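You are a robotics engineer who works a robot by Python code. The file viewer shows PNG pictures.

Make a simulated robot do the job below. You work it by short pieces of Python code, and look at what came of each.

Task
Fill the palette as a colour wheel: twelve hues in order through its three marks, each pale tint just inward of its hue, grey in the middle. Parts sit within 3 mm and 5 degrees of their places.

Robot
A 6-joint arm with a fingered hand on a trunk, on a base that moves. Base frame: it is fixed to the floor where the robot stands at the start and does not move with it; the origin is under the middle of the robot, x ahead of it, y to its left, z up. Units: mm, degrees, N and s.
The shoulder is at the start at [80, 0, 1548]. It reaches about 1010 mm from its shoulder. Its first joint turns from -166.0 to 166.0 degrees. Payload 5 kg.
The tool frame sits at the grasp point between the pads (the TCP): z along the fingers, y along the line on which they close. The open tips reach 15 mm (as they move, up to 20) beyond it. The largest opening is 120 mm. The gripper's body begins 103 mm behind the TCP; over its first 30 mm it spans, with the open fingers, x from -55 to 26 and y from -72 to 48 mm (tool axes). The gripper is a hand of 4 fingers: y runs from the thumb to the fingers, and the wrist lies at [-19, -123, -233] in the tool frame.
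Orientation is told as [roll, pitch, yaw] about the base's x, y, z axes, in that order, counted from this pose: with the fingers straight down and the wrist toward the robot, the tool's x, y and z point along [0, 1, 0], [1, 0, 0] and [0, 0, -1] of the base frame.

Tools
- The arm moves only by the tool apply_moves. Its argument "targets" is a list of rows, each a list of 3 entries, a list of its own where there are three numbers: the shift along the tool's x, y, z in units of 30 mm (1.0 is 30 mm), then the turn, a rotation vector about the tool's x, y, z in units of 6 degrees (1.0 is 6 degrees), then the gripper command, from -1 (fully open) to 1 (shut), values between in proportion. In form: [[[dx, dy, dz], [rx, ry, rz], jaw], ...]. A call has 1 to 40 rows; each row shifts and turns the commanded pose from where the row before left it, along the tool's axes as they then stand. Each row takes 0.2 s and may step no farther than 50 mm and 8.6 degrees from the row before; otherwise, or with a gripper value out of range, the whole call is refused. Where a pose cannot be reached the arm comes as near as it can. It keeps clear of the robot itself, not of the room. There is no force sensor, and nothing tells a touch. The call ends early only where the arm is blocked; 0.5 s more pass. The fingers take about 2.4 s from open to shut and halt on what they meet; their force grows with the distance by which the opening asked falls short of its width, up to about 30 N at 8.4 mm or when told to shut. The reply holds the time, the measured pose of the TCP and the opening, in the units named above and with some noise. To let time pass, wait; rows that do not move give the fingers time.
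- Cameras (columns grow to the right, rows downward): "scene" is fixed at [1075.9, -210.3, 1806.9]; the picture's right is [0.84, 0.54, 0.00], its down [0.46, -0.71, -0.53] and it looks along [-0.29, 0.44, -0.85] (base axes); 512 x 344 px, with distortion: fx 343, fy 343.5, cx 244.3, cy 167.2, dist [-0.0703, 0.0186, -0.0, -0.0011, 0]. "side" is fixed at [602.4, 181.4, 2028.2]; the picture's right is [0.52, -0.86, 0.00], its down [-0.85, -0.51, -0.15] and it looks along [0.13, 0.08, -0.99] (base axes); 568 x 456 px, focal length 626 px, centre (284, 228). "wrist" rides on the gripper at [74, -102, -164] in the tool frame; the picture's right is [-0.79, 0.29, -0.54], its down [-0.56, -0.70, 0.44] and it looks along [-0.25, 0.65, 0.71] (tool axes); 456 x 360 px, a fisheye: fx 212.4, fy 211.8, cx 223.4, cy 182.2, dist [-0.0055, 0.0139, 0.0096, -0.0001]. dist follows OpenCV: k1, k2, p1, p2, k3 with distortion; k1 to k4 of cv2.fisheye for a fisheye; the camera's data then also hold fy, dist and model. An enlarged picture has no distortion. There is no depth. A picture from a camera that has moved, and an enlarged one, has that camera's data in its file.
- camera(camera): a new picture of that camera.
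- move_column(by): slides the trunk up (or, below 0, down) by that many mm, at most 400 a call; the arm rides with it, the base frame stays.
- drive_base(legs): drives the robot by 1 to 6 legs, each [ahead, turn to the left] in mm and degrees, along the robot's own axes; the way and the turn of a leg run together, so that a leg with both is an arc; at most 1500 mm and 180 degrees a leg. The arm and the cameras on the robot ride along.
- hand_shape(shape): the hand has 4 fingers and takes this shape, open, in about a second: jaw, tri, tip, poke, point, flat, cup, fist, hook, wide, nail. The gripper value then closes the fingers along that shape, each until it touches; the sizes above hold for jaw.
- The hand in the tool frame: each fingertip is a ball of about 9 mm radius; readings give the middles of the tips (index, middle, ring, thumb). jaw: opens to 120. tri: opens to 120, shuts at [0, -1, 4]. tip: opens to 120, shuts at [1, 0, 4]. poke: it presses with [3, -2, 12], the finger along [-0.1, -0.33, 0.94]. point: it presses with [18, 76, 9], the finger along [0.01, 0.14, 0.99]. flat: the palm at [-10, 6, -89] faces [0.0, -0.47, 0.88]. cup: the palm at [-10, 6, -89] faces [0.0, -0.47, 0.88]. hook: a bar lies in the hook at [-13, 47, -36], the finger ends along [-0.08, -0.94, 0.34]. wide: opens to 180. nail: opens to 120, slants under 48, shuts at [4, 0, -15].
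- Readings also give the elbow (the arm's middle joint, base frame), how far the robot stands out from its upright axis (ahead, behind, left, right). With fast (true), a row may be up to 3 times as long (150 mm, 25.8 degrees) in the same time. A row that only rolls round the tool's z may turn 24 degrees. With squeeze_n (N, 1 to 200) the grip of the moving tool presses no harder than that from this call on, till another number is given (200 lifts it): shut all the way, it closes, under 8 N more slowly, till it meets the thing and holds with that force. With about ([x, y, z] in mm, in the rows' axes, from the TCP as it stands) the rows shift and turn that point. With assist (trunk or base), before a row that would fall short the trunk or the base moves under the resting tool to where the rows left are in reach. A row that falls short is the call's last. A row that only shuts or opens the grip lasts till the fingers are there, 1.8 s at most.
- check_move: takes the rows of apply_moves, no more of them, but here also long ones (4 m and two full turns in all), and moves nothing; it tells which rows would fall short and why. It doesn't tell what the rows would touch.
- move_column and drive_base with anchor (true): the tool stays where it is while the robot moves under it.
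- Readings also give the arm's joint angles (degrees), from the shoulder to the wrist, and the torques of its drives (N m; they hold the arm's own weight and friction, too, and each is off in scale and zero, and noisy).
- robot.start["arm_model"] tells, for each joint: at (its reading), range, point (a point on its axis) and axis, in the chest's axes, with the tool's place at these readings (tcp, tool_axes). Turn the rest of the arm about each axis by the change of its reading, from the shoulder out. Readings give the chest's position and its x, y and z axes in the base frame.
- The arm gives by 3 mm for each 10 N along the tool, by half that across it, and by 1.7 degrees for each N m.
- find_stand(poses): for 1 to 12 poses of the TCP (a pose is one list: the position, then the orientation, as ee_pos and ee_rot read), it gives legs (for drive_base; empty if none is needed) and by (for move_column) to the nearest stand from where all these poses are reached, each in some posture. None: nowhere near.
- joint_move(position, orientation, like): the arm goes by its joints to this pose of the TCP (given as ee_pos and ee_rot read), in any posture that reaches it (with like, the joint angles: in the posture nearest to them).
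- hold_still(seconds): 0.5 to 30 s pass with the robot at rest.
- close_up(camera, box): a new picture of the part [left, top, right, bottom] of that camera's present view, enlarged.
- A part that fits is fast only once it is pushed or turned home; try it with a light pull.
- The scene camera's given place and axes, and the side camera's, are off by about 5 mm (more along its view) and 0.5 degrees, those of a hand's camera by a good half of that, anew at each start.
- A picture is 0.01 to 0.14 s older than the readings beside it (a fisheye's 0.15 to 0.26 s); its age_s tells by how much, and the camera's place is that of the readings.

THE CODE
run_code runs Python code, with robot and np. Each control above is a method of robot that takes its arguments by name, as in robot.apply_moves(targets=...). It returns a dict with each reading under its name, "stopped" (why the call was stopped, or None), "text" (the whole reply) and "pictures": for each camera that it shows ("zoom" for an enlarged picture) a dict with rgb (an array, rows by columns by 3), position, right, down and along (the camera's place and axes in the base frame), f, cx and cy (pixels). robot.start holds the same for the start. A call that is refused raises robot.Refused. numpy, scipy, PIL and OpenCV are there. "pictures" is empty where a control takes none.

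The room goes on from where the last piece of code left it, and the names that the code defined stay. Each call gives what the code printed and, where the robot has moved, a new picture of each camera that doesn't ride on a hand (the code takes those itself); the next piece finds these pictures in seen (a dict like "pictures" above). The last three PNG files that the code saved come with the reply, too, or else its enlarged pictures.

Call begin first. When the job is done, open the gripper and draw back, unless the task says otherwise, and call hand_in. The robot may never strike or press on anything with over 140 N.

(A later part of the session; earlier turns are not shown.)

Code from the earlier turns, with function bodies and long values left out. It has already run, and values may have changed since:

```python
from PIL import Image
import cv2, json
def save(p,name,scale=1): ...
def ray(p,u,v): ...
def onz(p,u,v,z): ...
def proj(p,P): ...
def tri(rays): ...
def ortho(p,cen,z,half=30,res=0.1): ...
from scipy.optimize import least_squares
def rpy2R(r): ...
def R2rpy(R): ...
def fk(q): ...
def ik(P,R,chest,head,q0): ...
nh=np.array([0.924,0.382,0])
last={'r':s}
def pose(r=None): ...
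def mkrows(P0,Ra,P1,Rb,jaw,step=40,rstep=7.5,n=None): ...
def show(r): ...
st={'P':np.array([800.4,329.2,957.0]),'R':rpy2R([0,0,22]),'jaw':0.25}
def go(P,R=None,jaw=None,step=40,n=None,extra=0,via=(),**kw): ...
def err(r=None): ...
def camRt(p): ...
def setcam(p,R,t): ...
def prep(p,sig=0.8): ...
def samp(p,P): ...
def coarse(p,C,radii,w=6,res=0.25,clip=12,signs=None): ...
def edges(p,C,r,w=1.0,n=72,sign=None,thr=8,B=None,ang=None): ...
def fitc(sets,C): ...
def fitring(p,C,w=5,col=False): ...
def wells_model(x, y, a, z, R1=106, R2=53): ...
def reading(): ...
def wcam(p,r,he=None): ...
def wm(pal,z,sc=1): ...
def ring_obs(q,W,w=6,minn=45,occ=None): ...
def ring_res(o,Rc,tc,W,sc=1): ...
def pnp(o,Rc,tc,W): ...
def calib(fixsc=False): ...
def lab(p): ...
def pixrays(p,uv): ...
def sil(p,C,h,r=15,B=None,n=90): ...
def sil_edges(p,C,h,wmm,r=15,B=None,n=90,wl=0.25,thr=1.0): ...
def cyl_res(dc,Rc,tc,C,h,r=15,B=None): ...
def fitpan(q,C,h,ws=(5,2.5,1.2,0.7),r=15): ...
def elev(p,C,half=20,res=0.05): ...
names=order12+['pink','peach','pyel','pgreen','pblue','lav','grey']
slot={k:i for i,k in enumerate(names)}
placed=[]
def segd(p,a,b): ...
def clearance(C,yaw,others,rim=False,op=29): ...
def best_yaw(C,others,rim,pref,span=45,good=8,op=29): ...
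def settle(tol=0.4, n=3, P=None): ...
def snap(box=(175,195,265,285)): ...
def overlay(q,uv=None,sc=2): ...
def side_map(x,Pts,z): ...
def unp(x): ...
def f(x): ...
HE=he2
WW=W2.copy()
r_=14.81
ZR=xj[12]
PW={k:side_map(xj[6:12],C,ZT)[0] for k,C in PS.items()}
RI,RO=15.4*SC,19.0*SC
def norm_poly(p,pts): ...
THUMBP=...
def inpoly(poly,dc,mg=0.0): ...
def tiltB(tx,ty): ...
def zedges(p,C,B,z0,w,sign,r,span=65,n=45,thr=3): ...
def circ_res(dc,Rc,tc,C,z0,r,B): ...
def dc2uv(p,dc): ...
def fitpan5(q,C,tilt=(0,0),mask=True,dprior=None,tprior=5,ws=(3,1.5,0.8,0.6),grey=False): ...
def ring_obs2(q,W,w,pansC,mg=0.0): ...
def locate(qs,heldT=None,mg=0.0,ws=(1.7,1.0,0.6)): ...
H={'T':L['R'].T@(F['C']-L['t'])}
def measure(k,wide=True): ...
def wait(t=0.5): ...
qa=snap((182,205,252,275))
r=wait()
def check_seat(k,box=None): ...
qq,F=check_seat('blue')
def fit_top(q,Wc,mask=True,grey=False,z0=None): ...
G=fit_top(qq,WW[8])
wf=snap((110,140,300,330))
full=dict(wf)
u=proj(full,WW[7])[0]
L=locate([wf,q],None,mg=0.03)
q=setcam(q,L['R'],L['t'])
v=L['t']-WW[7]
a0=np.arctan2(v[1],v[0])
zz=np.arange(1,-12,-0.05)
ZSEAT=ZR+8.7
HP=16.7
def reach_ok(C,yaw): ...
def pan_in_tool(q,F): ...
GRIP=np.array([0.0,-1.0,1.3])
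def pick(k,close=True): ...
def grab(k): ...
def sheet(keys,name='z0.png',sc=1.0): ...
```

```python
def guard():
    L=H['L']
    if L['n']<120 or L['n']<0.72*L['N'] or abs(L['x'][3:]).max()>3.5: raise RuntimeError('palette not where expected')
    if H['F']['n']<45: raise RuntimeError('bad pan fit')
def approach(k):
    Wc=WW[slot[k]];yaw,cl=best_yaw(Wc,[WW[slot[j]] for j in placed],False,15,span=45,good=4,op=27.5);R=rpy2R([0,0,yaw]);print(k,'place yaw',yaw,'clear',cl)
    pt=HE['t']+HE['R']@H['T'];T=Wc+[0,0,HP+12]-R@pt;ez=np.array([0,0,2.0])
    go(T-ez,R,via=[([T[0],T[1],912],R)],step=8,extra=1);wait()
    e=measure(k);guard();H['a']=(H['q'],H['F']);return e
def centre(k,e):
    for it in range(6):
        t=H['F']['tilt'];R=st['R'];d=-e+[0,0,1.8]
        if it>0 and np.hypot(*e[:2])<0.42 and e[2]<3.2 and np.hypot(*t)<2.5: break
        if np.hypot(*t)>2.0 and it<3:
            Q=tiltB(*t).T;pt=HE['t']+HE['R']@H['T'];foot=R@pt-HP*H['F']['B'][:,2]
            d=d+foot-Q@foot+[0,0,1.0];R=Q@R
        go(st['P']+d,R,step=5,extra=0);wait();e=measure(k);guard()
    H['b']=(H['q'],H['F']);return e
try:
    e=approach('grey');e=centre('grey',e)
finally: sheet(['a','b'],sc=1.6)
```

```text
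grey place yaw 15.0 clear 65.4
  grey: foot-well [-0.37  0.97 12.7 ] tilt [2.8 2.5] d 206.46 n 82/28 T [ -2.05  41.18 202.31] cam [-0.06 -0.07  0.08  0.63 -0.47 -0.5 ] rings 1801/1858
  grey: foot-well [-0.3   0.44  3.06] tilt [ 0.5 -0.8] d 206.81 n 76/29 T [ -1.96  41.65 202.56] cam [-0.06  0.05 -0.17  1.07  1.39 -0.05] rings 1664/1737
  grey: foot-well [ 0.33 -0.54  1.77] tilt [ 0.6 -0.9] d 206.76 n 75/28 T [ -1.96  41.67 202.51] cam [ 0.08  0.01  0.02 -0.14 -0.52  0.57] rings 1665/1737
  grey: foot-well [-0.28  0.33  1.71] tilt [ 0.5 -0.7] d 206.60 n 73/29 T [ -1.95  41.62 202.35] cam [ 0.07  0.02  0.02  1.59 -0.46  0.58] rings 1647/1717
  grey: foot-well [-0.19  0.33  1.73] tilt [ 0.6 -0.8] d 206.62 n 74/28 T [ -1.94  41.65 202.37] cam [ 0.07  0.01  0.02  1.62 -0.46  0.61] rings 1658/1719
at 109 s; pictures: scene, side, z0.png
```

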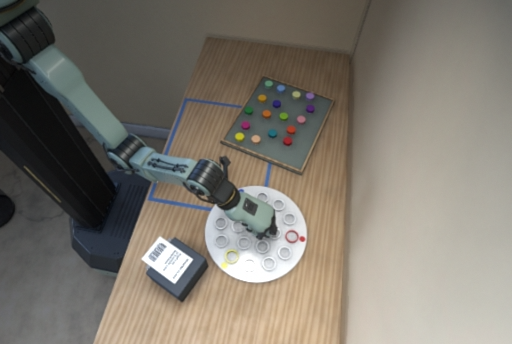

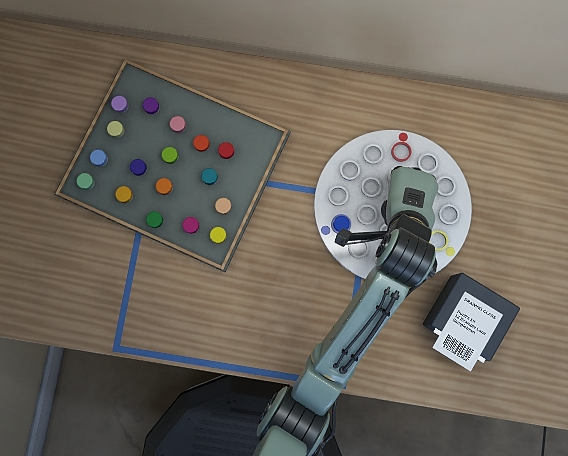

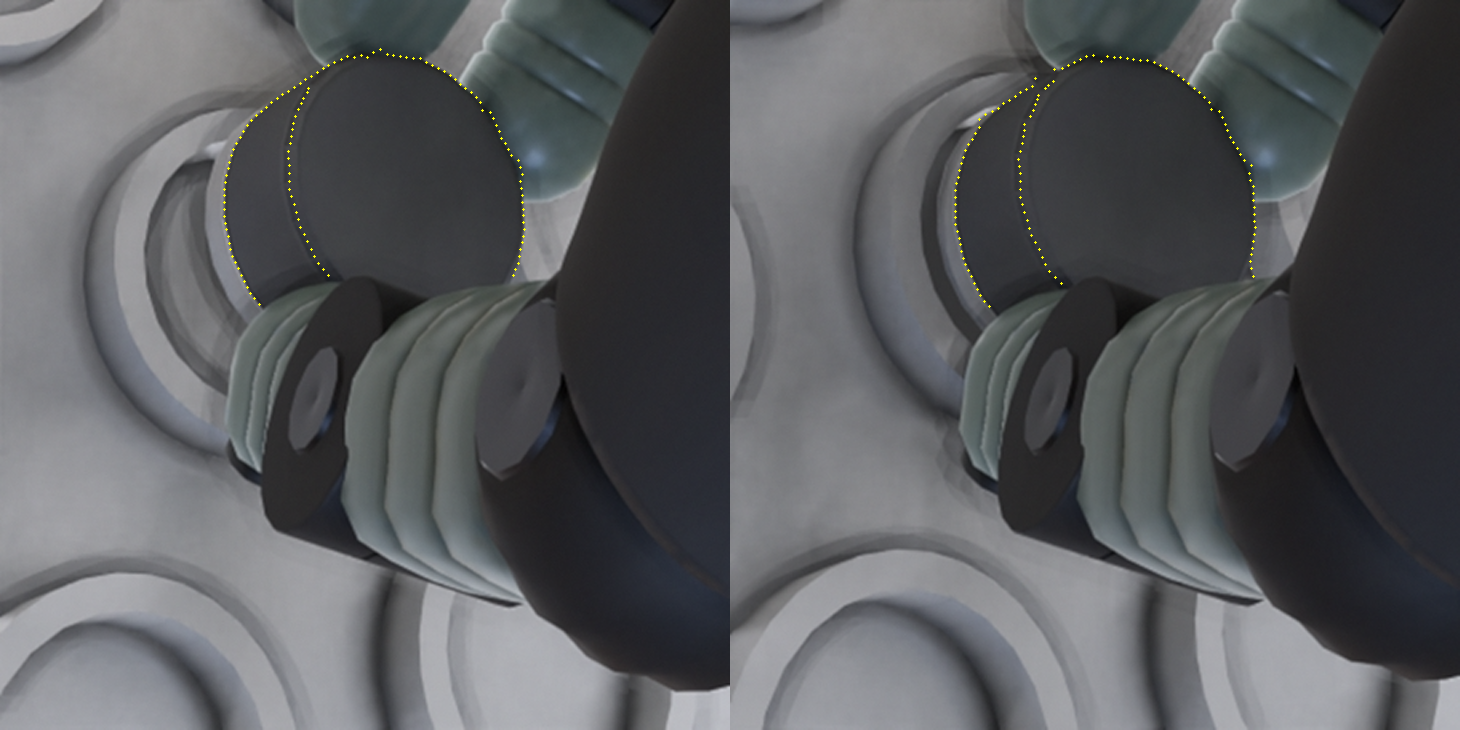

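```python
FULL=dict(f=212.4,fy=211.8,cx=223.4,cy=182.2,dist=np.array([-0.0055,0.0139,0.0096,-0.0001]),model='fisheye')
def insert(k,e):
    e0=err()[0][2]
    go(st['P']+[-e[0]*0.5,-e[1]*0.5,-3.0-e[2]],step=2,extra=0);wait();e=measure(k);H['c']=(H['q'],H['F']);print('  give',round(err()[0][2]-e0,1))
    if e[2]>-1.2 or np.hypot(*H['F']['tilt'])>6: raise RuntimeError('did not enter')
    return e
def release(k):
    r=go(st['P'],jaw=0.4,extra=1);placed.append(k)
    r=go(np.r_[st['P'][:2],st['P'][2]+27],step=9,extra=1);wait()
    return seat(k)
SE={}
def seat(k):
    wf=snap((110,140,300,330));Wc=WW[slot[k]];full=dict(wf);full.update(FULL)
    u=proj(full,Wc+[0,0,5])[0];q=snap((int(u[0]-33),int(u[1]-33),int(u[0]+33),int(u[1]+33)))
    L=locate([wf,q],None,mg=0.03);qq=setcam(q,L['R'],L['t']);G=fit_top(qq,Wc);d=G['C']-Wc;H['s']=(qq,G);SE[k]=(d,G['tilt'])
    print(f"  SEAT {k}: {d.round(2)} tilt {G['tilt'].round(1)} n {G['n']} cam {L['x'].round(2)} rings {L['n']}/{L['N']}")
    if abs(d[2]-8.7)>0.9 or G['n']<25: raise RuntimeError('check seat')
try:
    e=insert('grey',e);release('grey')
finally: sheet(['c','s'],sc=1.6)
```

```text
grey: foot-well [-0.64  0.36  0.45] tilt [-0.  -2.1] d 205.57 n 72/28 T [ -1.88  41.1  201.41] cam [ 0.07 -0.   -0.07  0.22  0.29 -0.23] rings 1602/1661
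  give 3.3
Traceback (most recent call last):
  File "code31", line 20, in <module>
    e=insert('grey',e);release('grey')
  File "code31", line 6, in insert
    if e[2]>-1.2 or np.hypot(*H['F']['tilt'])>6: raise RuntimeError('did not enter')
                                                 ^^^^^^^^^^^^^^^^^^^^^^^^^^^^^^^^^^^
RuntimeError: did not enter
at 111 s; pictures: scene, side, z0.png
```

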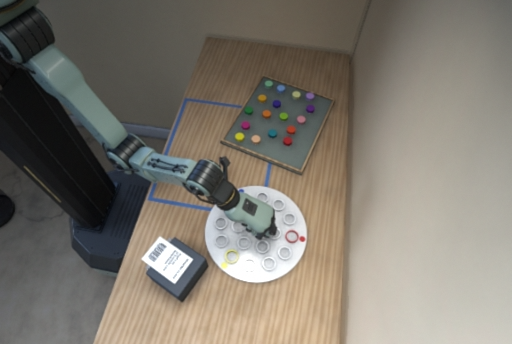

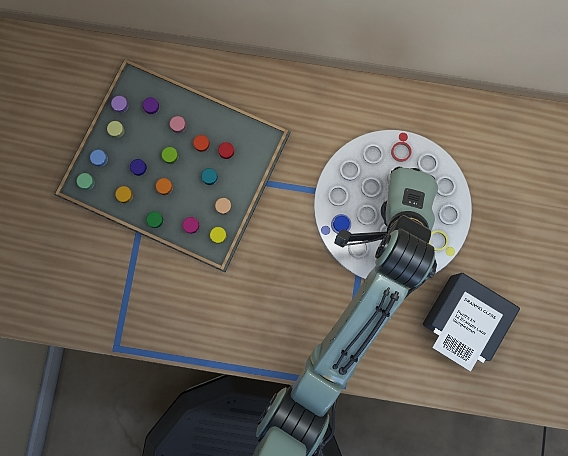

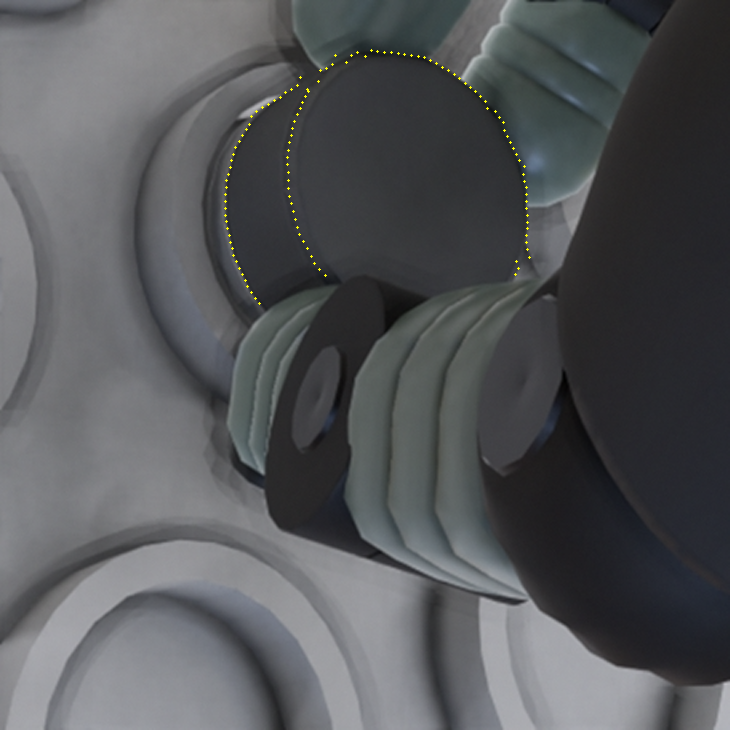

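```python
go(st['P']+[0,0,1.8],extra=0);wait();print(err());e=measure('grey')
go(st['P']+[0.7,-0.4,0],extra=0);wait();print(err());e=measure('grey');H['c']=(H['q'],H['F'])
sheet(['c'],sc=2)
```

```text
(array([-0.7, -1.4,  3.4]), array([-0.2 ,  0.14,  0.15]))
  grey: foot-well [-0.48  0.45  0.83] tilt [ 1.1 -1.2] d 205.79 n 73/29 T [ -1.93  41.2  201.62] cam [ 0.12 -0.07 -0.06  0.41  1.85  0.17] rings 1589/1675
(array([-1.5, -1.2,  3.3]), array([-0.01,  0.19,  0.15]))
  grey: foot-well [-0.5   0.47  0.89] tilt [ 1.3 -1.2] d 205.70 n 73/29 T [ -1.97  41.   201.56] cam [-0.04 -0.12 -0.04  0.27  2.26 -0.04] rings 1610/1674
at 112 s; pictures: scene, side, z0.png
```

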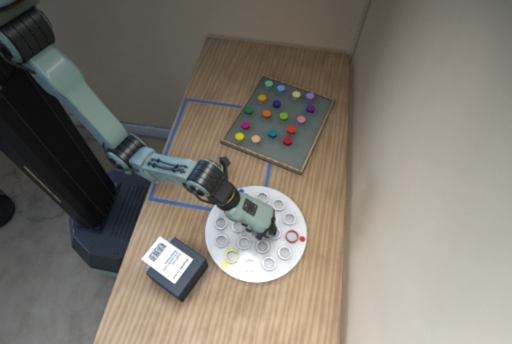

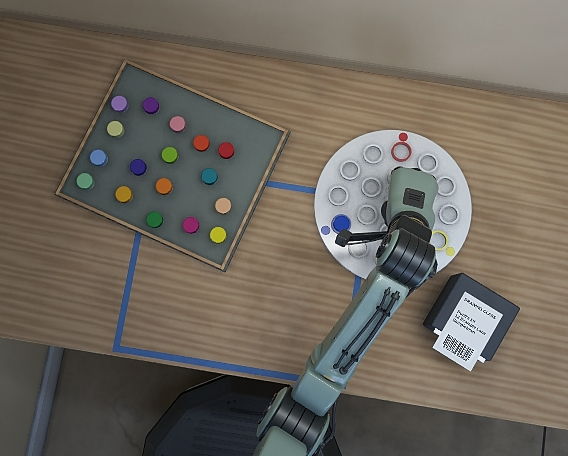

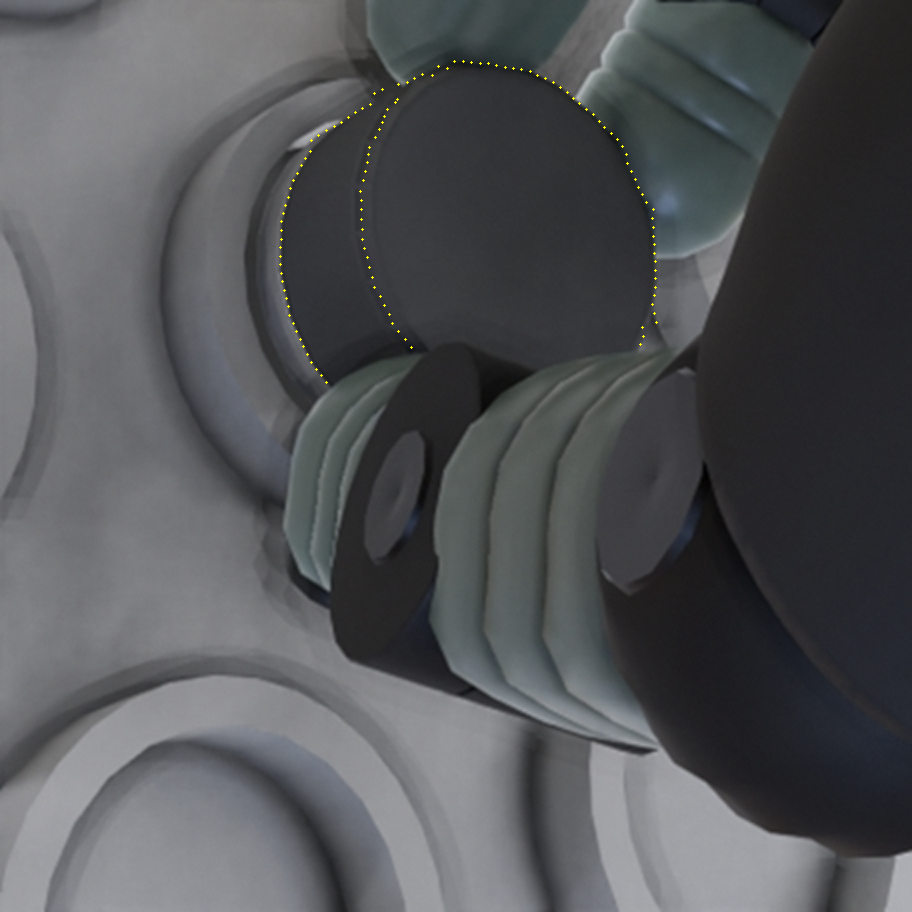

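```python
def wiggle(radii=(0.8,1.2,1.5,1.5,1.5,1.5,1.5,1.5,1.5,1.3,1.2,1.1,1.0,0.9,0.7,0.5),a0=0,dz=0,da=50):
    P=st['P'].copy();n=len(radii)
    via=[(P+[rr*np.cos(np.radians(a0+da*i)),rr*np.sin(np.radians(a0+da*i)),dz*(i+1)/n],None) for i,rr in enumerate(radii)]
    return go(P+[0,0,dz],via=via)
wiggle(a0=-45,dz=-0.8);wait();print(err());e=measure('grey');H['c']=(H['q'],H['F'])
sheet(['c'],sc=2)
```

```text
(array([-1.4, -1.5,  4.1]), array([-0.13,  0.27,  0.25]))
  grey: foot-well [-0.66  0.15  1.25] tilt [ 1.1 -0.1] d 205.44 n 76/28 T [ -1.71  40.75 201.35] cam [ 0.06 -0.15 -0.17  0.26  2.28 -0.06] rings 1597/1665
at 116 s; pictures: scene, side, z0.png
```

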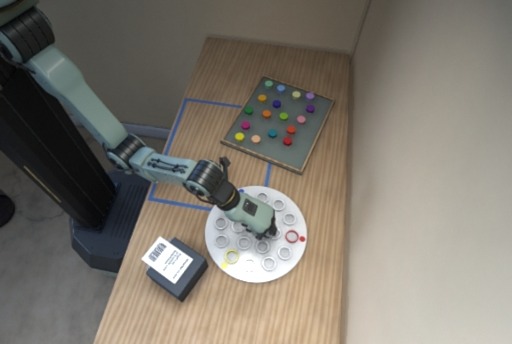

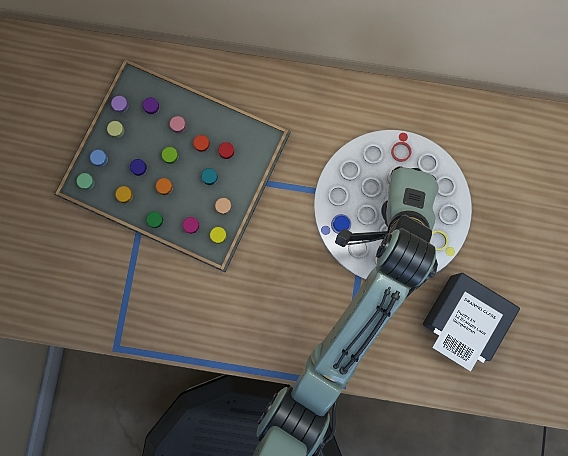

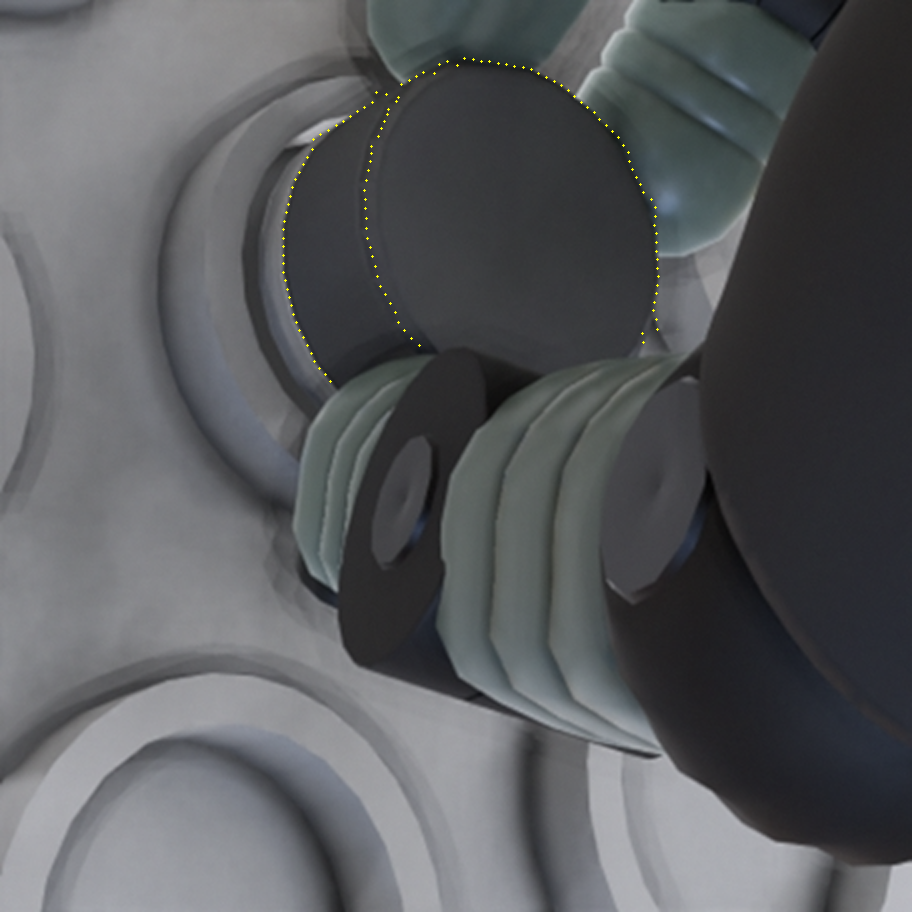

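```python
z=robot.close_up(camera='scene',box=[232,208,292,252])['pictures']['zoom'];save(z,'z1.png',2)
qc=H['q'];print(last['r']['fingertips'],last['r']['joint torques'])
go(st['P']+[0,0,3.5],extra=0);wait();print(err(),last['r']['fingertips'],last['r']['joint torques']);e=measure('grey')
def orth(q,C,z,half=24,res=0.08): return ortho(q,C,z,half,res)
ims=[]
for q in(qc,H['q']):
    im=orth(q,WW[18],ZR);im=np.clip(im.astype(float)*1.5,0,255).astype(np.uint8)
    for rr in(RI,RO):
        for a in np.linspace(0,2*np.pi,90): cv2.circle(im,(int(300+rr/0.08*np.cos(a)),int(300+rr/0.08*np.sin(a))),1,(255,0,0),-1)
    ims.append(im)
Image.fromarray(np.hstack(ims)).save('z0.png')
```

```text
[[10.9, 19.5, 4.1], [-11.6, 17.1, 5.1], [-32.8, -5.0, -77.3], [0.0, -21.4, 3.5]] [1.6, 23.11, -1.28, 7.88, -0.09, 1.68, -0.26]
(array([ 0.4, -0.2,  2.3]), array([-0.05, -0.02,  0.05])) [[10.9, 21.6, 4.8], [-11.8, 19.0, 4.1], [-32.5, -4.4, -77.4], [-0.4, -22.2, 3.9]] [-0.4, 23.1, -1.45, 8.43, 0.53, 1.27, -0.19]
  grey: foot-well [ 1.68 -0.53  2.29] tilt [ 1.  -0.5] d 206.36 n 77/28 T [ -1.8   40.83 202.27] cam [-0.05  0.08  0.01  0.57  0.31  0.41] rings 1645/1718
at 118 s; pictures: scene, side, z1.png, z0.png
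```

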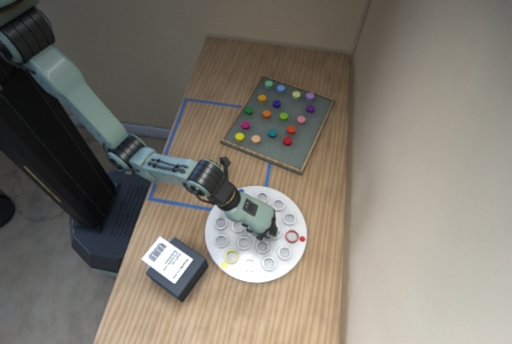

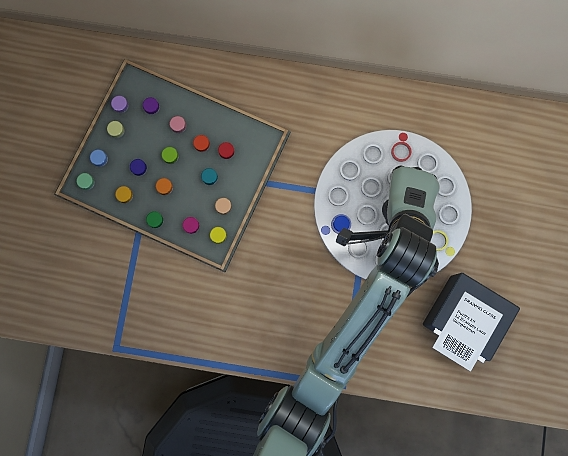

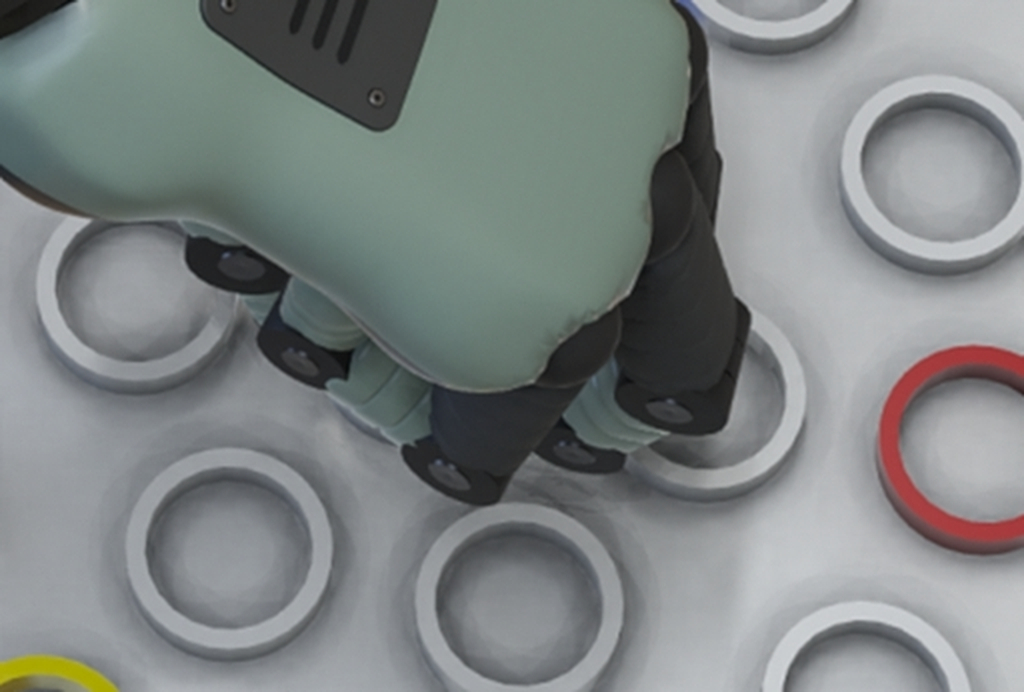

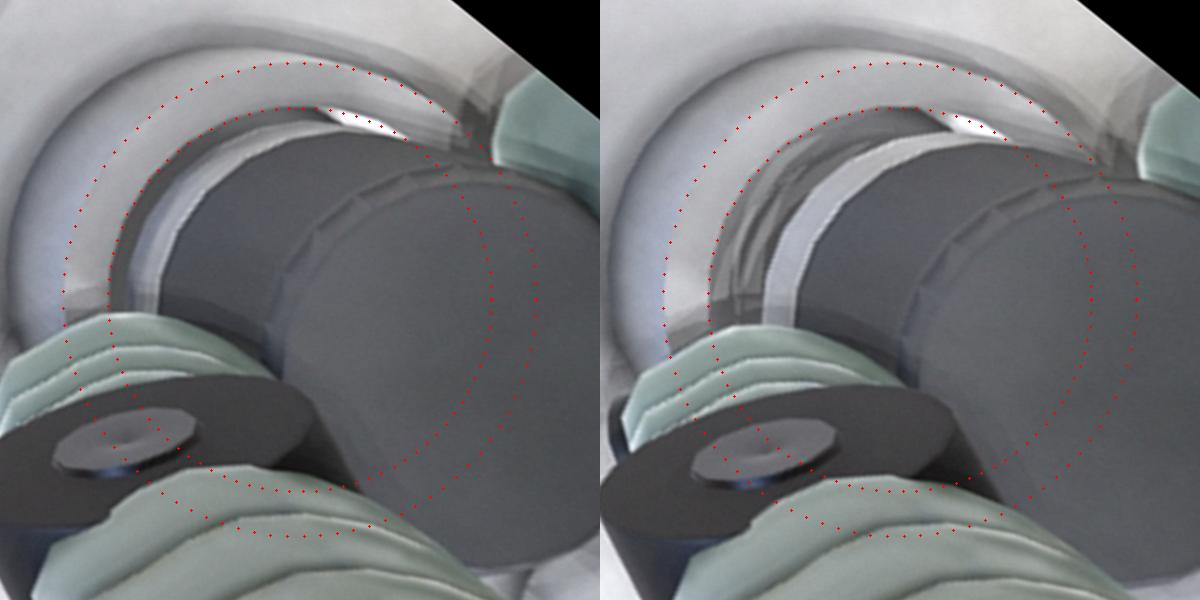

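```python
def udir():
    v=(H['F']['C']-H['L']['t'])*[1,1,0];u=v/np.linalg.norm(v);return u,np.array([-u[1],u[0],0])
def centre(k,e,lean=5.0,along=1.0,zt=3.2):
    for it in range(7):
        u,w=udir();ts=np.array([lean*u[1],-lean*u[0]]);t=H['F']['tilt'];R=st['R'];d=along*u+[0,0,zt]-e
        if abs(d@w)<0.35 and abs(d@u)<0.55 and abs(d[2])<1.2 and np.hypot(*(t-ts))<1.6: break
        if np.hypot(*(t-ts))>1.3 and it<4:
            Q=tiltB(*(ts-t));pt=HE['t']+HE['R']@H['T'];foot=R@pt-HP*H['F']['B'][:,2]
            d=d+foot-Q@foot+[0,0,0.7];R=Q@R
        elif np.linalg.norm(d)<1.2: d=d*0.8
        go(st['P']+d,R,step=5,extra=0);wait();e=measure(k);guard()
    H['b']=(H['q'],H['F']);return e
def dip(k,e,zt=-0.1):
    u,w=udir();go(st['P']+[0,0,zt-e[2]]-0.5*(e@w)*w,step=2);wait();e=measure(k);guard();print('   dip u,w',round(e@u,2),round(e@w,2),err()[0]);return e
def slide(k,e,to=-1.3):
    u,w=udir();go(st['P']+(to-e@u)*u-0.7*(e@w)*w+[0,0,min(0,-0.1-e[2])],step=1.2);wait();e=measure(k);guard();print('   slide u,w',round(e@u,2),round(e@w,2),err()[0]);return e
def sink(k,e,zt=-2.8):
    u,w=udir();go(st['P']+[0,0,zt-e[2]],step=1.5);wait();e=measure(k);H['c']=(H['q'],H['F']);print('   sink u,w',round(e@u,2),round(e@w,2),err()[0]);return e
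try:
    e=centre('grey',e,along=0.5,zt=3.8);e=dip('grey',e,0.4);H['d']=(H['q'],H['F']);e=slide('grey',e,-1.7);H['e']=(H['q'],H['F']);e=sink('grey',e,-2.3)
finally: sheet(['b','d','e','c'],sc=1.05)
```

```text
grey: foot-well [-0.66  0.51  5.26] tilt [-1.5 -4.5] d 206.53 n 82/28 T [ -1.81  40.83 202.45] cam [-0.08 -0.12  0.   -0.2   1.09  0.86] rings 1648/1734
  grey: foot-well [ 1.5  -0.43  3.19] tilt [-1.5 -4.6] d 206.47 n 84/29 T [ -1.81  40.83 202.39] cam [-0.07 -0.1  -0.   -0.66  0.91  0.81] rings 1610/1699
  grey: foot-well [ 0.22 -0.13  3.67] tilt [-1.4 -4.7] d 206.64 n 84/29 T [ -1.82  40.86 202.55] cam [-0.08 -0.08 -0.   -0.41  0.72  0.26] rings 1631/1714
  grey: foot-well [ 0.37 -0.14  0.82] tilt [-1.4 -4.9] d 206.26 n 78/29 T [ -1.78  40.77 202.19] cam [-0.1  -0.04  0.    0.18  0.38  0.28] rings 1541/1633
   dip u,w 0.39 0.02 [0.3 0.1 2.4]
  grey: foot-well [-2.26  0.45 -0.31] tilt [-3.  -4.9] d 205.58 n 80/28 T [ -2.26  40.41 201.56] cam [-0.08 -0.1  -0.    0.43  0.12 -0.71] rings 1532/1617
   slide u,w -2.26 -0.46 [-0.3 -0.1  2.9]
  grey: foot-well [-0.67 -0.18 -2.75] tilt [-2.7 -6.2] d 207.46 n 71/29 T [ -2.16  40.97 203.36] cam [-0.07 -0.09 -0.   -0.51  1.04  0.53] rings 1527/1603
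   sink u,w -0.55 -0.43 [ 0.7 -1.   2.5]
at 124 s; pictures: scene, side, z0.png
```

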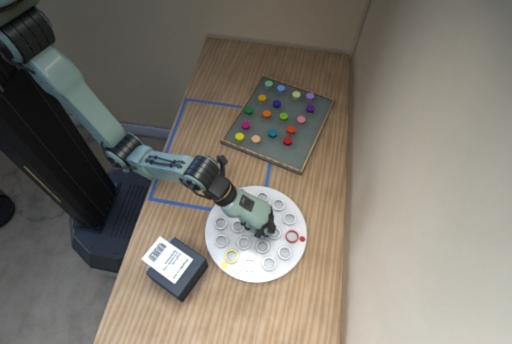

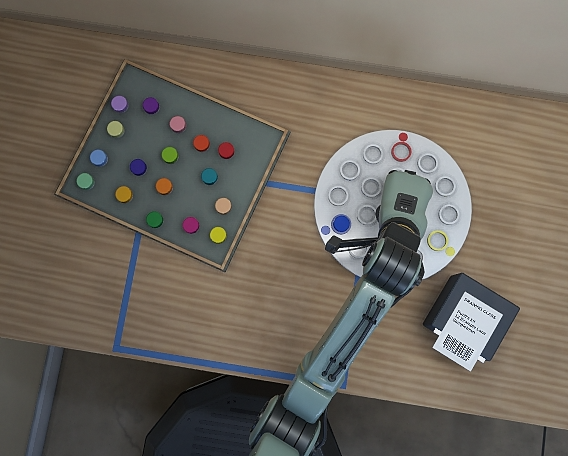

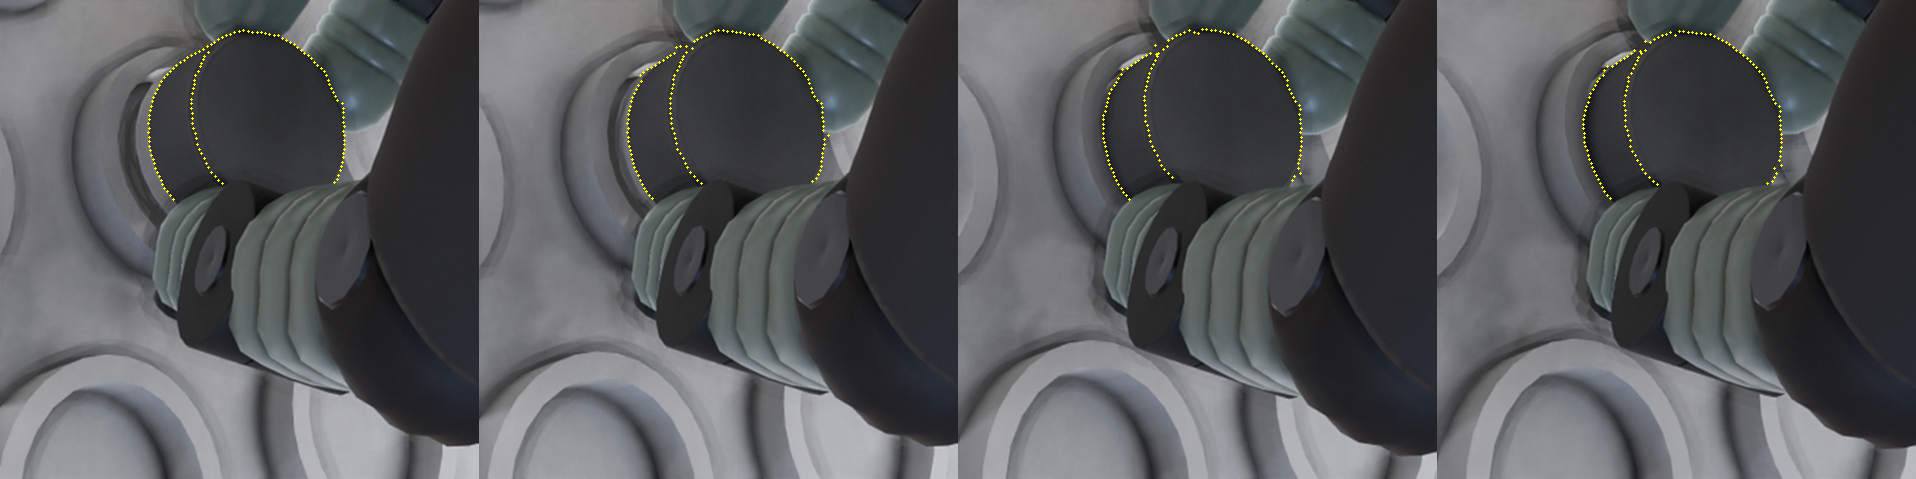

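```python
def release(k):
    r=go(st['P'],jaw=0.4,extra=1);placed.append(k)
    yaw=R2rpy(st['R'])[2]
    r=go(np.r_[st['P'][:2],st['P'][2]+28],rpy2R([0,0,round(yaw)]),via=[(st['P']+[0,0,12],None,6)],step=9,extra=1);wait()
    return seat(k)
try: release('grey')
finally: sheet(['s'],sc=2)
```

```text
SEAT grey: [-0.04 -0.01  8.45] tilt [0.9 0.5] n 76 cam [-0.01 -0.13 -0.04  0.35 -0.   -0.92] rings 1669/1738
at 127 s; pictures: scene, side, z0.png
```

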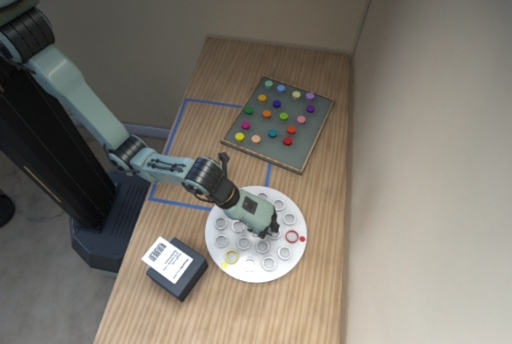

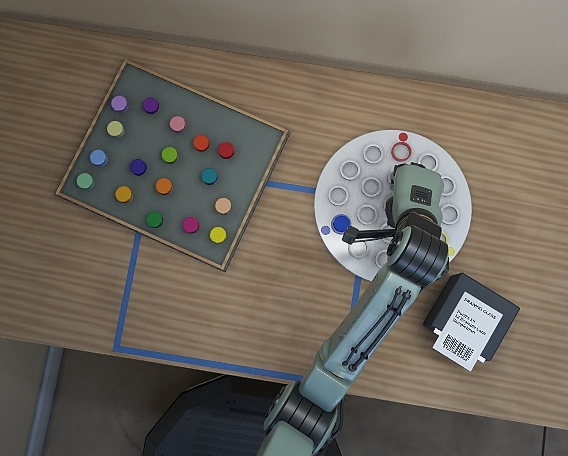

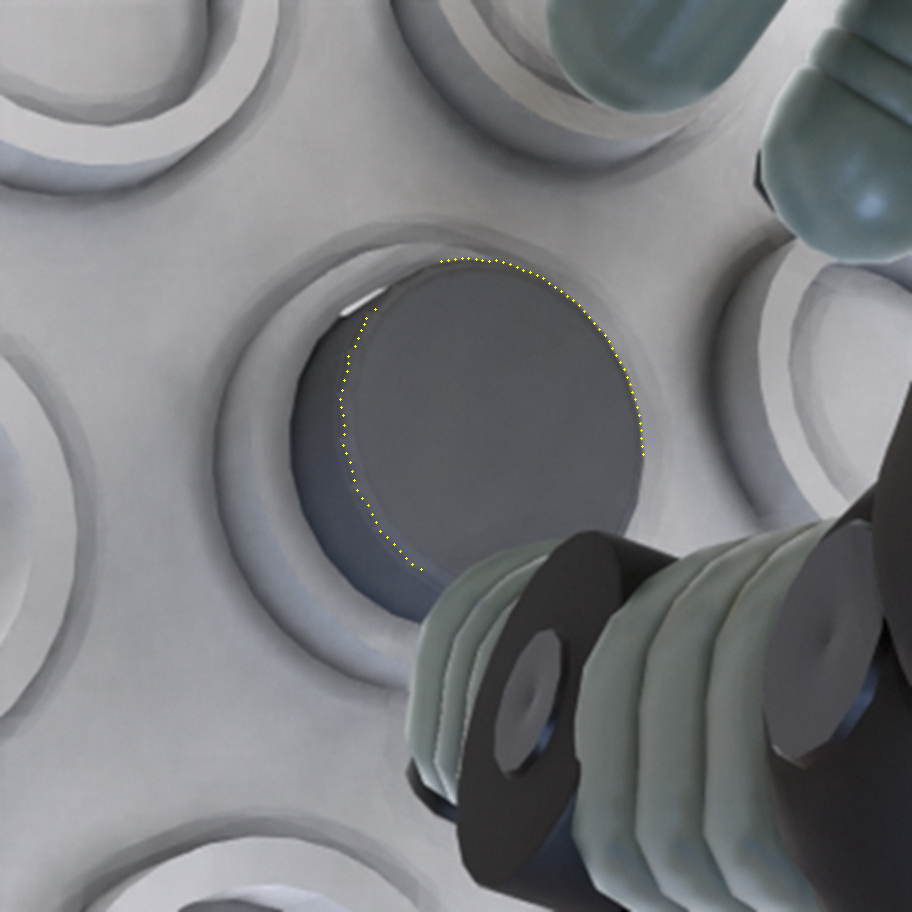

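```python
def place(k):
    e=approach(k);e=centre(k,e,along=0.7,zt=3.4);e=dip(k,e,0.1);H['d']=(H['q'],H['F']);e=slide(k,e,-1.3);e=sink(k,e,-2.6)
    if e[2]>-1.5 or np.hypot(*H['F']['tilt'])>9: raise RuntimeError('did not enter')
    release(k)
def do(k):
    for a in('hover','down','held','a','b','c','d','e','s'):H.pop(a,None)
    try: pick(k);place(k)
    finally: sheet(['held','d','c','s'],name=f'k_{k}.png',sc=1.0)
do('pink')
```

```text
pink pick yaw 39.0 clear 6.8
  hover: pan-map [-1.   0.4  0.2] in tool [ 1.1 -1.3 20.1] n 99 29
  down: in tool [-0.8 -1.1  1.3] n 135 45 err [ 0.4 -1.3  3.2]
  held: opening 22.5 in tool [-1.  -1.2 -0.1] tilt [2.7 2.4] n 82 26
pink place yaw -9.0 clear 5.3
  pink: foot-well [ 0.41 -0.08 13.07] tilt [2.2 0.7] d 206.80 n 86/27 T [1.1000e-01 4.2150e+01 2.0246e+02] cam [-0.02  0.03 -0.18  2.07 -0.54  0.25] rings 1421/1460
  pink: foot-well [0.71 0.02 3.71] tilt [-3.6 -3.2] d 206.59 n 86/27 T [1.2000e-01 4.2090e+01 2.0226e+02] cam [-0.14 -0.03 -0.01  1.03  1.23  0.08] rings 1321/1381
  pink: foot-well [0.73 0.02 3.82] tilt [-3.5 -3.2] d 206.59 n 86/27 T [1.2000e-01 4.2100e+01 2.0226e+02] cam [-0.12 -0.03 -0.01  1.76  0.58  0.13] rings 1327/1382
  pink: foot-well [-0.15 -0.62  3.65] tilt [-3.5 -3.3] d 206.53 n 85/27 T [1.7000e-01 4.2170e+01 2.0217e+02] cam [-0.13 -0.02 -0.01  0.99 -0.01  0.01] rings 1335/1390
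  pink: foot-well [-0.08 -1.02  3.31] tilt [-3.4 -3.8] d 206.64 n 82/26 T [  0.4   42.54 202.22] cam [-0.06  0.   -0.02  0.59 -0.9   1.06] rings 1335/1389
  pink: foot-well [ 0.03 -1.03  3.08] tilt [-3.6 -3.7] d 206.65 n 83/25 T [  0.38  42.5  202.23] cam [-0.1  -0.01 -0.01  0.66 -0.82  0.74] rings 1330/1391
  pink: foot-well [ 1.37 -0.58  2.53] tilt [-3.7 -4.6] d 206.98 n 82/25 T [  0.22  42.56 202.55] cam [-0.13 -0.01 -0.02  0.39  0.49 -0.24] rings 1319/1375
  pink: foot-well [0.92 0.29 4.43] tilt [-3.6 -4.6] d 206.91 n 83/25 T [  0.23  42.54 202.49] cam [-0.13 -0.04 -0.01  0.37  1.   -0.65] rings 1320/1388
  pink: foot-well [-0.3  -0.56  0.44] tilt [-5.4 -2.3] d 206.69 n 83/26 T [1.1000e-01 4.2190e+01 2.0234e+02] cam [-0.12 -0.03 -0.02  1.03 -0.07 -1.29] rings 1297/1345
   dip u,w 0.2 -0.61 [-0.6  0.3  4. ]
  pink: foot-well [-0.81  0.42 -0.63] tilt [-6.  -2.1] d 207.12 n 82/26 T [6.0000e-02 4.2210e+01 2.0278e+02] cam [-0.13 -0.02 -0.02  0.32  1.05 -0.06] rings 1298/1342
   slide u,w -0.86 -0.29 [ 0.1 -0.8  2.6]
  pink: foot-well [-0.57 -0.22 -4.  ] tilt [-4.9  1.2] d 209.26 n 73/16 T [  0.58  42.3  204.93] cam [-0.14 -0.09 -0.02  0.35 -0.43 -0.08] rings 1294/1344
   sink u,w -0.23 -0.56 [-0.3  1.1  2.1]
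  SEAT pink: [-0.08 -0.07  8.81] tilt [1.4 0.3] n 70 cam [ 0.01 -0.03  0.02  0.61 -0.43  0.27] rings 1369/1429
at 153 s; pictures: scene, side, k_pink.png
```

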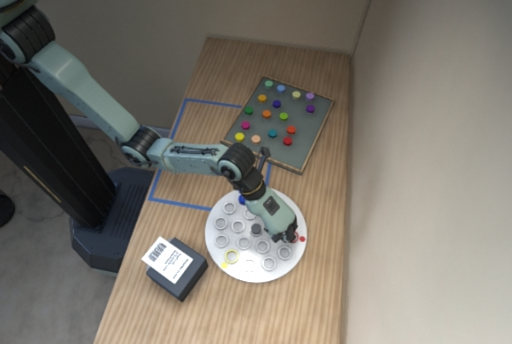

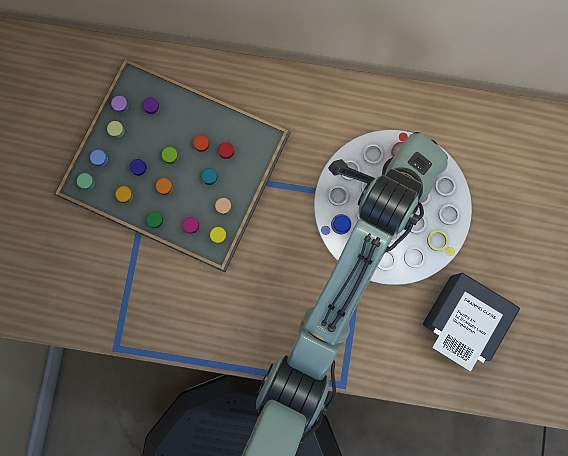

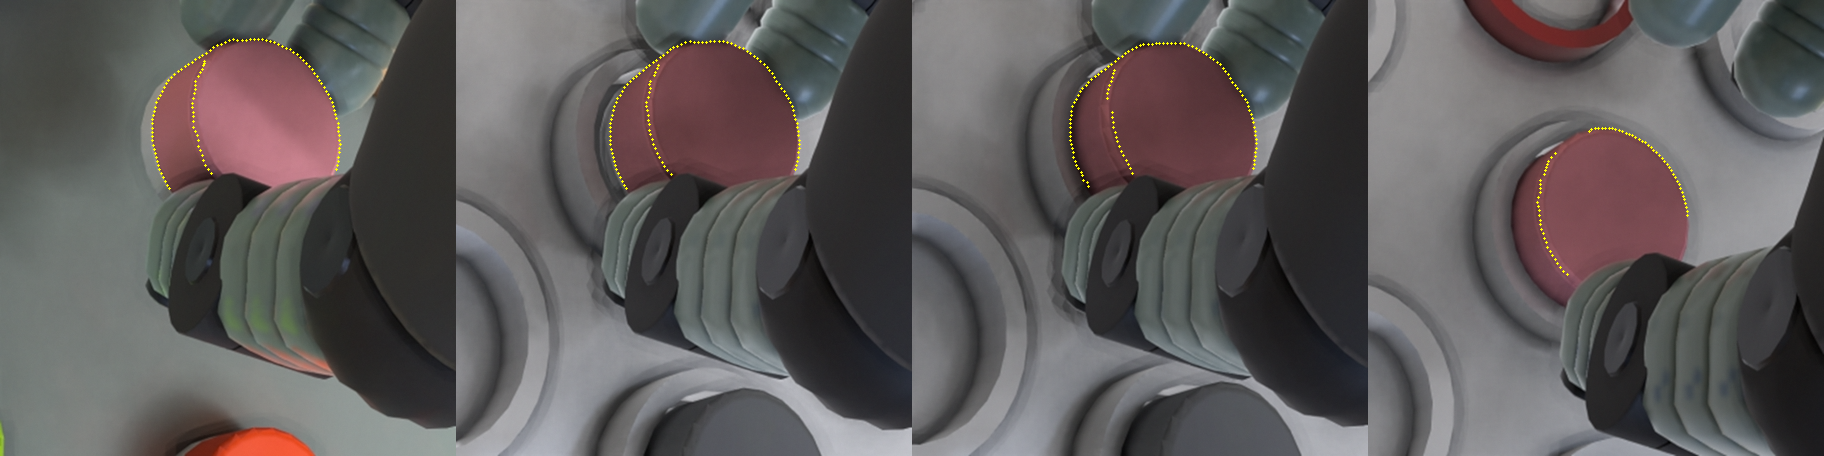

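```python
np.set_printoptions(suppress=True)
def centre(k,e,lean=5.0,along=1.0,zt=3.2):
    for it in range(6):
        u,w=udir();ts=np.array([lean*u[1],-lean*u[0]]);t=H['F']['tilt'];R=st['R'];d=along*u+[0,0,zt]-e
        if abs(d@w)<0.6+0.05*it and abs(d@u)<0.8 and abs(d[2])<1.5 and np.hypot(*(t-ts))<1.8: break
        if np.hypot(*(t-ts))>1.5 and it<4:
            Q=tiltB(*(ts-t));pt=HE['t']+HE['R']@H['T'];foot=R@pt-HP*H['F']['B'][:,2]
            d=d+foot-Q@foot+[0,0,0.7];R=Q@R
        elif np.linalg.norm(d)<2: d=d*0.7
        go(st['P']+d,R,step=5,extra=0);wait();e=measure(k);guard()
    H['b']=(H['q'],H['F']);return e
def dip(k,e,zt=-0.1):
    u,w=udir();go(st['P']+[0,0,zt-e[2]]-0.5*(e@w)*w+0.5*(0.8-e@u)*u,step=2);wait();e=measure(k);guard();print('   dip u,w',round(e@u,2),round(e@w,2),err()[0]);return e
for k in names:
    if k not in placed: print(k,best_yaw(PW[k],[PW[j] for j in names if j not in placed and j!=k],True,30,good=6),end='; ')
print()
do('peach');do('pblue')
```

```text
red (30.0, np.float64(9.0)); redor (30.0, np.float64(9.4)); orange (-15.0, np.float64(5.8)); amber (48.0, np.float64(6.0)); yellow (21.0, np.float64(-0.5)); yelgr (45.0, np.float64(6.8)); green (75.0, np.float64(2.4)); teal (75.0, np.float64(6.3)); indigo (33.0, np.float64(7.2)); violet (30.0, np.float64(15.6)); magenta (48.0, np.float64(6.5)); peach (57.0, np.float64(6.0)); pyel (66.0, np.float64(-1.5)); pgreen (45.0, np.float64(-1.6)); pblue (36.0, np.float64(3.3)); lav (-6.0, np.float64(2.3)); 
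peach pick yaw 57.0 clear 6.0
  hover: pan-map [-0.6  0.4  0.5] in tool [ 0.1 -1.1 20.1] n 97 28
  down: in tool [ 0.6 -1.6  1.2] n 133 45 err [0.6 1.  2.2]
  held: opening 21.9 in tool [ 0.9 -0.6 -0.6] tilt [-0.5  2.3] n 88 27
peach place yaw 15.0 clear 14.6
  peach: foot-well [ 0.93  0.7  12.19] tilt [1.7 1.7] d 206.58 n 90/27 T [ -1.21  40.75 202.52] cam [ 0.06 -0.09 -0.   -0.69 -0.09 -0.25] rings 1405/1456
  peach: foot-well [ 0.64 -0.36  4.27] tilt [-2.1 -4.8] d 206.49 n 89/27 T [ -1.21  40.72 202.44] cam [-0.01 -0.21 -0.14 -0.78  0.43 -0.56] rings 1246/1320
  peach: foot-well [ 0.13 -0.46  0.33] tilt [-1.9 -4.9] d 206.44 n 90/27 T [ -1.21  40.7  202.38] cam [-0.01 -0.14 -0.13  0.28  0.45  0.03] rings 1174/1240
   dip u,w 0.29 -0.38 [ 0.1 -0.1  2.5]
  peach: foot-well [-0.62  0.51 -0.11] tilt [-2.1 -4.8] d 206.56 n 89/28 T [ -1.21  40.74 202.49] cam [ 0.   -0.2  -0.14 -0.05  1.09  0.34] rings 1153/1227
   slide u,w -0.77 0.25 [ 0.9 -0.5  2.1]
  peach: foot-well [ 0.78 -0.58 -4.94] tilt [-3.3 -3.9] d 209.30 n 87/22 T [ -1.22  40.89 205.27] cam [-0.   -0.19 -0.14  1.17 -0.11  0.15] rings 1140/1190
   sink u,w 0.94 -0.26 [-0.7  0.4  1.8]
  SEAT peach: [-0.03  0.    7.88] tilt [ 1.  -2.4] n 72 cam [-0.01 -0.06 -0.01 -0.79 -0.98  0.8 ] rings 1397/1453
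pblue pick yaw 36.0 clear 3.3
  hover: pan-map [-1.3  0.3  0.8] in tool [ 1.4 -2.1 20.7] n 95 29
  down: in tool [-0.2 -1.1  1.5] n 134 45 err [1.6 1.4 2.8]
  held: opening 20.2 in tool [ 0.2 -1.   1. ] tilt [1.8 2.4] n 77 26
pblue place yaw 15.0 clear 8.2
  pblue: foot-well [ 0.03  1.11 11.93] tilt [1.9 3.1] d 207.19 n 80/26 T [ -1.45  41.57 202.97] cam [ 0.03 -0.03 -0.05 -0.15 -0.49 -0.92] rings 1322/1364
  pblue: foot-well [-0.34 -0.05  4.55] tilt [-1.5 -4.1] d 206.84 n 82/26 T [ -1.42  41.52 202.63] cam [ 0.03 -0.03 -0.07  0.69  0.21 -0.54] rings 1249/1337
  pblue: foot-well [0.18 0.26 4.  ] tilt [ 0.1 -3.5] d 206.23 n 87/28 T [ -1.24  41.38 202.03] cam [-0.04 -0.05 -0.07 -0.44 -0.13 -0.44] rings 1231/1324
  pblue: foot-well [ 1.13 -0.45  5.03] tilt [-1.6 -4.9] d 206.17 n 85/27 T [ -1.22  41.4  201.97] cam [ 0.01  0.03 -0.01  1.19  0.82  0.59] rings 1240/1347
  pblue: foot-well [0.92 0.05 3.48] tilt [-2.5 -6.5] d 206.31 n 84/27 T [ -1.36  41.65 202.05] cam [-0.03 -0.02 -0.13  0.2   0.06 -0.43] rings 1217/1312
  pblue: foot-well [ 0.18 -0.61  3.38] tilt [-2.4 -6.6] d 206.34 n 85/27 T [ -1.37  41.67 202.09] cam [-0.02 -0.03 -0.03 -0.39 -0.06 -0.72] rings 1223/1316
  pblue: foot-well [ 1.25 -0.02  3.04] tilt [-2.6 -6.4] d 206.47 n 86/27 T [ -1.39  41.62 202.23] cam [-0.05 -0.03 -0.03  0.2  -0.22 -1.  ] rings 1221/1310
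  pblue: foot-well [ 0.68 -0.43  0.62] tilt [-2.7 -6.5] d 206.37 n 87/27 T [ -1.38  41.55 202.14] cam [-0.04 -0.03 -0.02  0.72  1.45 -0.22] rings 1194/1284
   dip u,w 0.79 -0.14 [-0.3 -0.9  2.4]
  pblue: foot-well [-0.65  0.14 -0.44] tilt [-2.6 -6.9] d 206.34 n 83/27 T [ -1.4   41.68 202.08] cam [-0.03 -0.03 -0.03 -0.1   1.45 -0.14] rings 1168/1247
   slide u,w -0.65 -0.12 [ 1.1 -1.2  2. ]
  pblue: foot-well [ 0.15 -0.17 -2.82] tilt [-3.8 -7.6] d 207.66 n 85/27 T [ -1.51  41.8  203.41] cam [-0.01 -0.02 -0.    0.35 -1.24  0.81] rings 1154/1247
   sink u,w 0.2 -0.1 [0.3 1.6 1.8]
  SEAT pblue: [-0.17 -0.61  9.08] tilt [ 1.2 -1.4] n 68 cam [ 0.06  0.11  0.02 -0.39  0.34  0.23] rings 1134/1173
at 201 s; pictures: scene, side, k_peach.png, k_pblue.png
```

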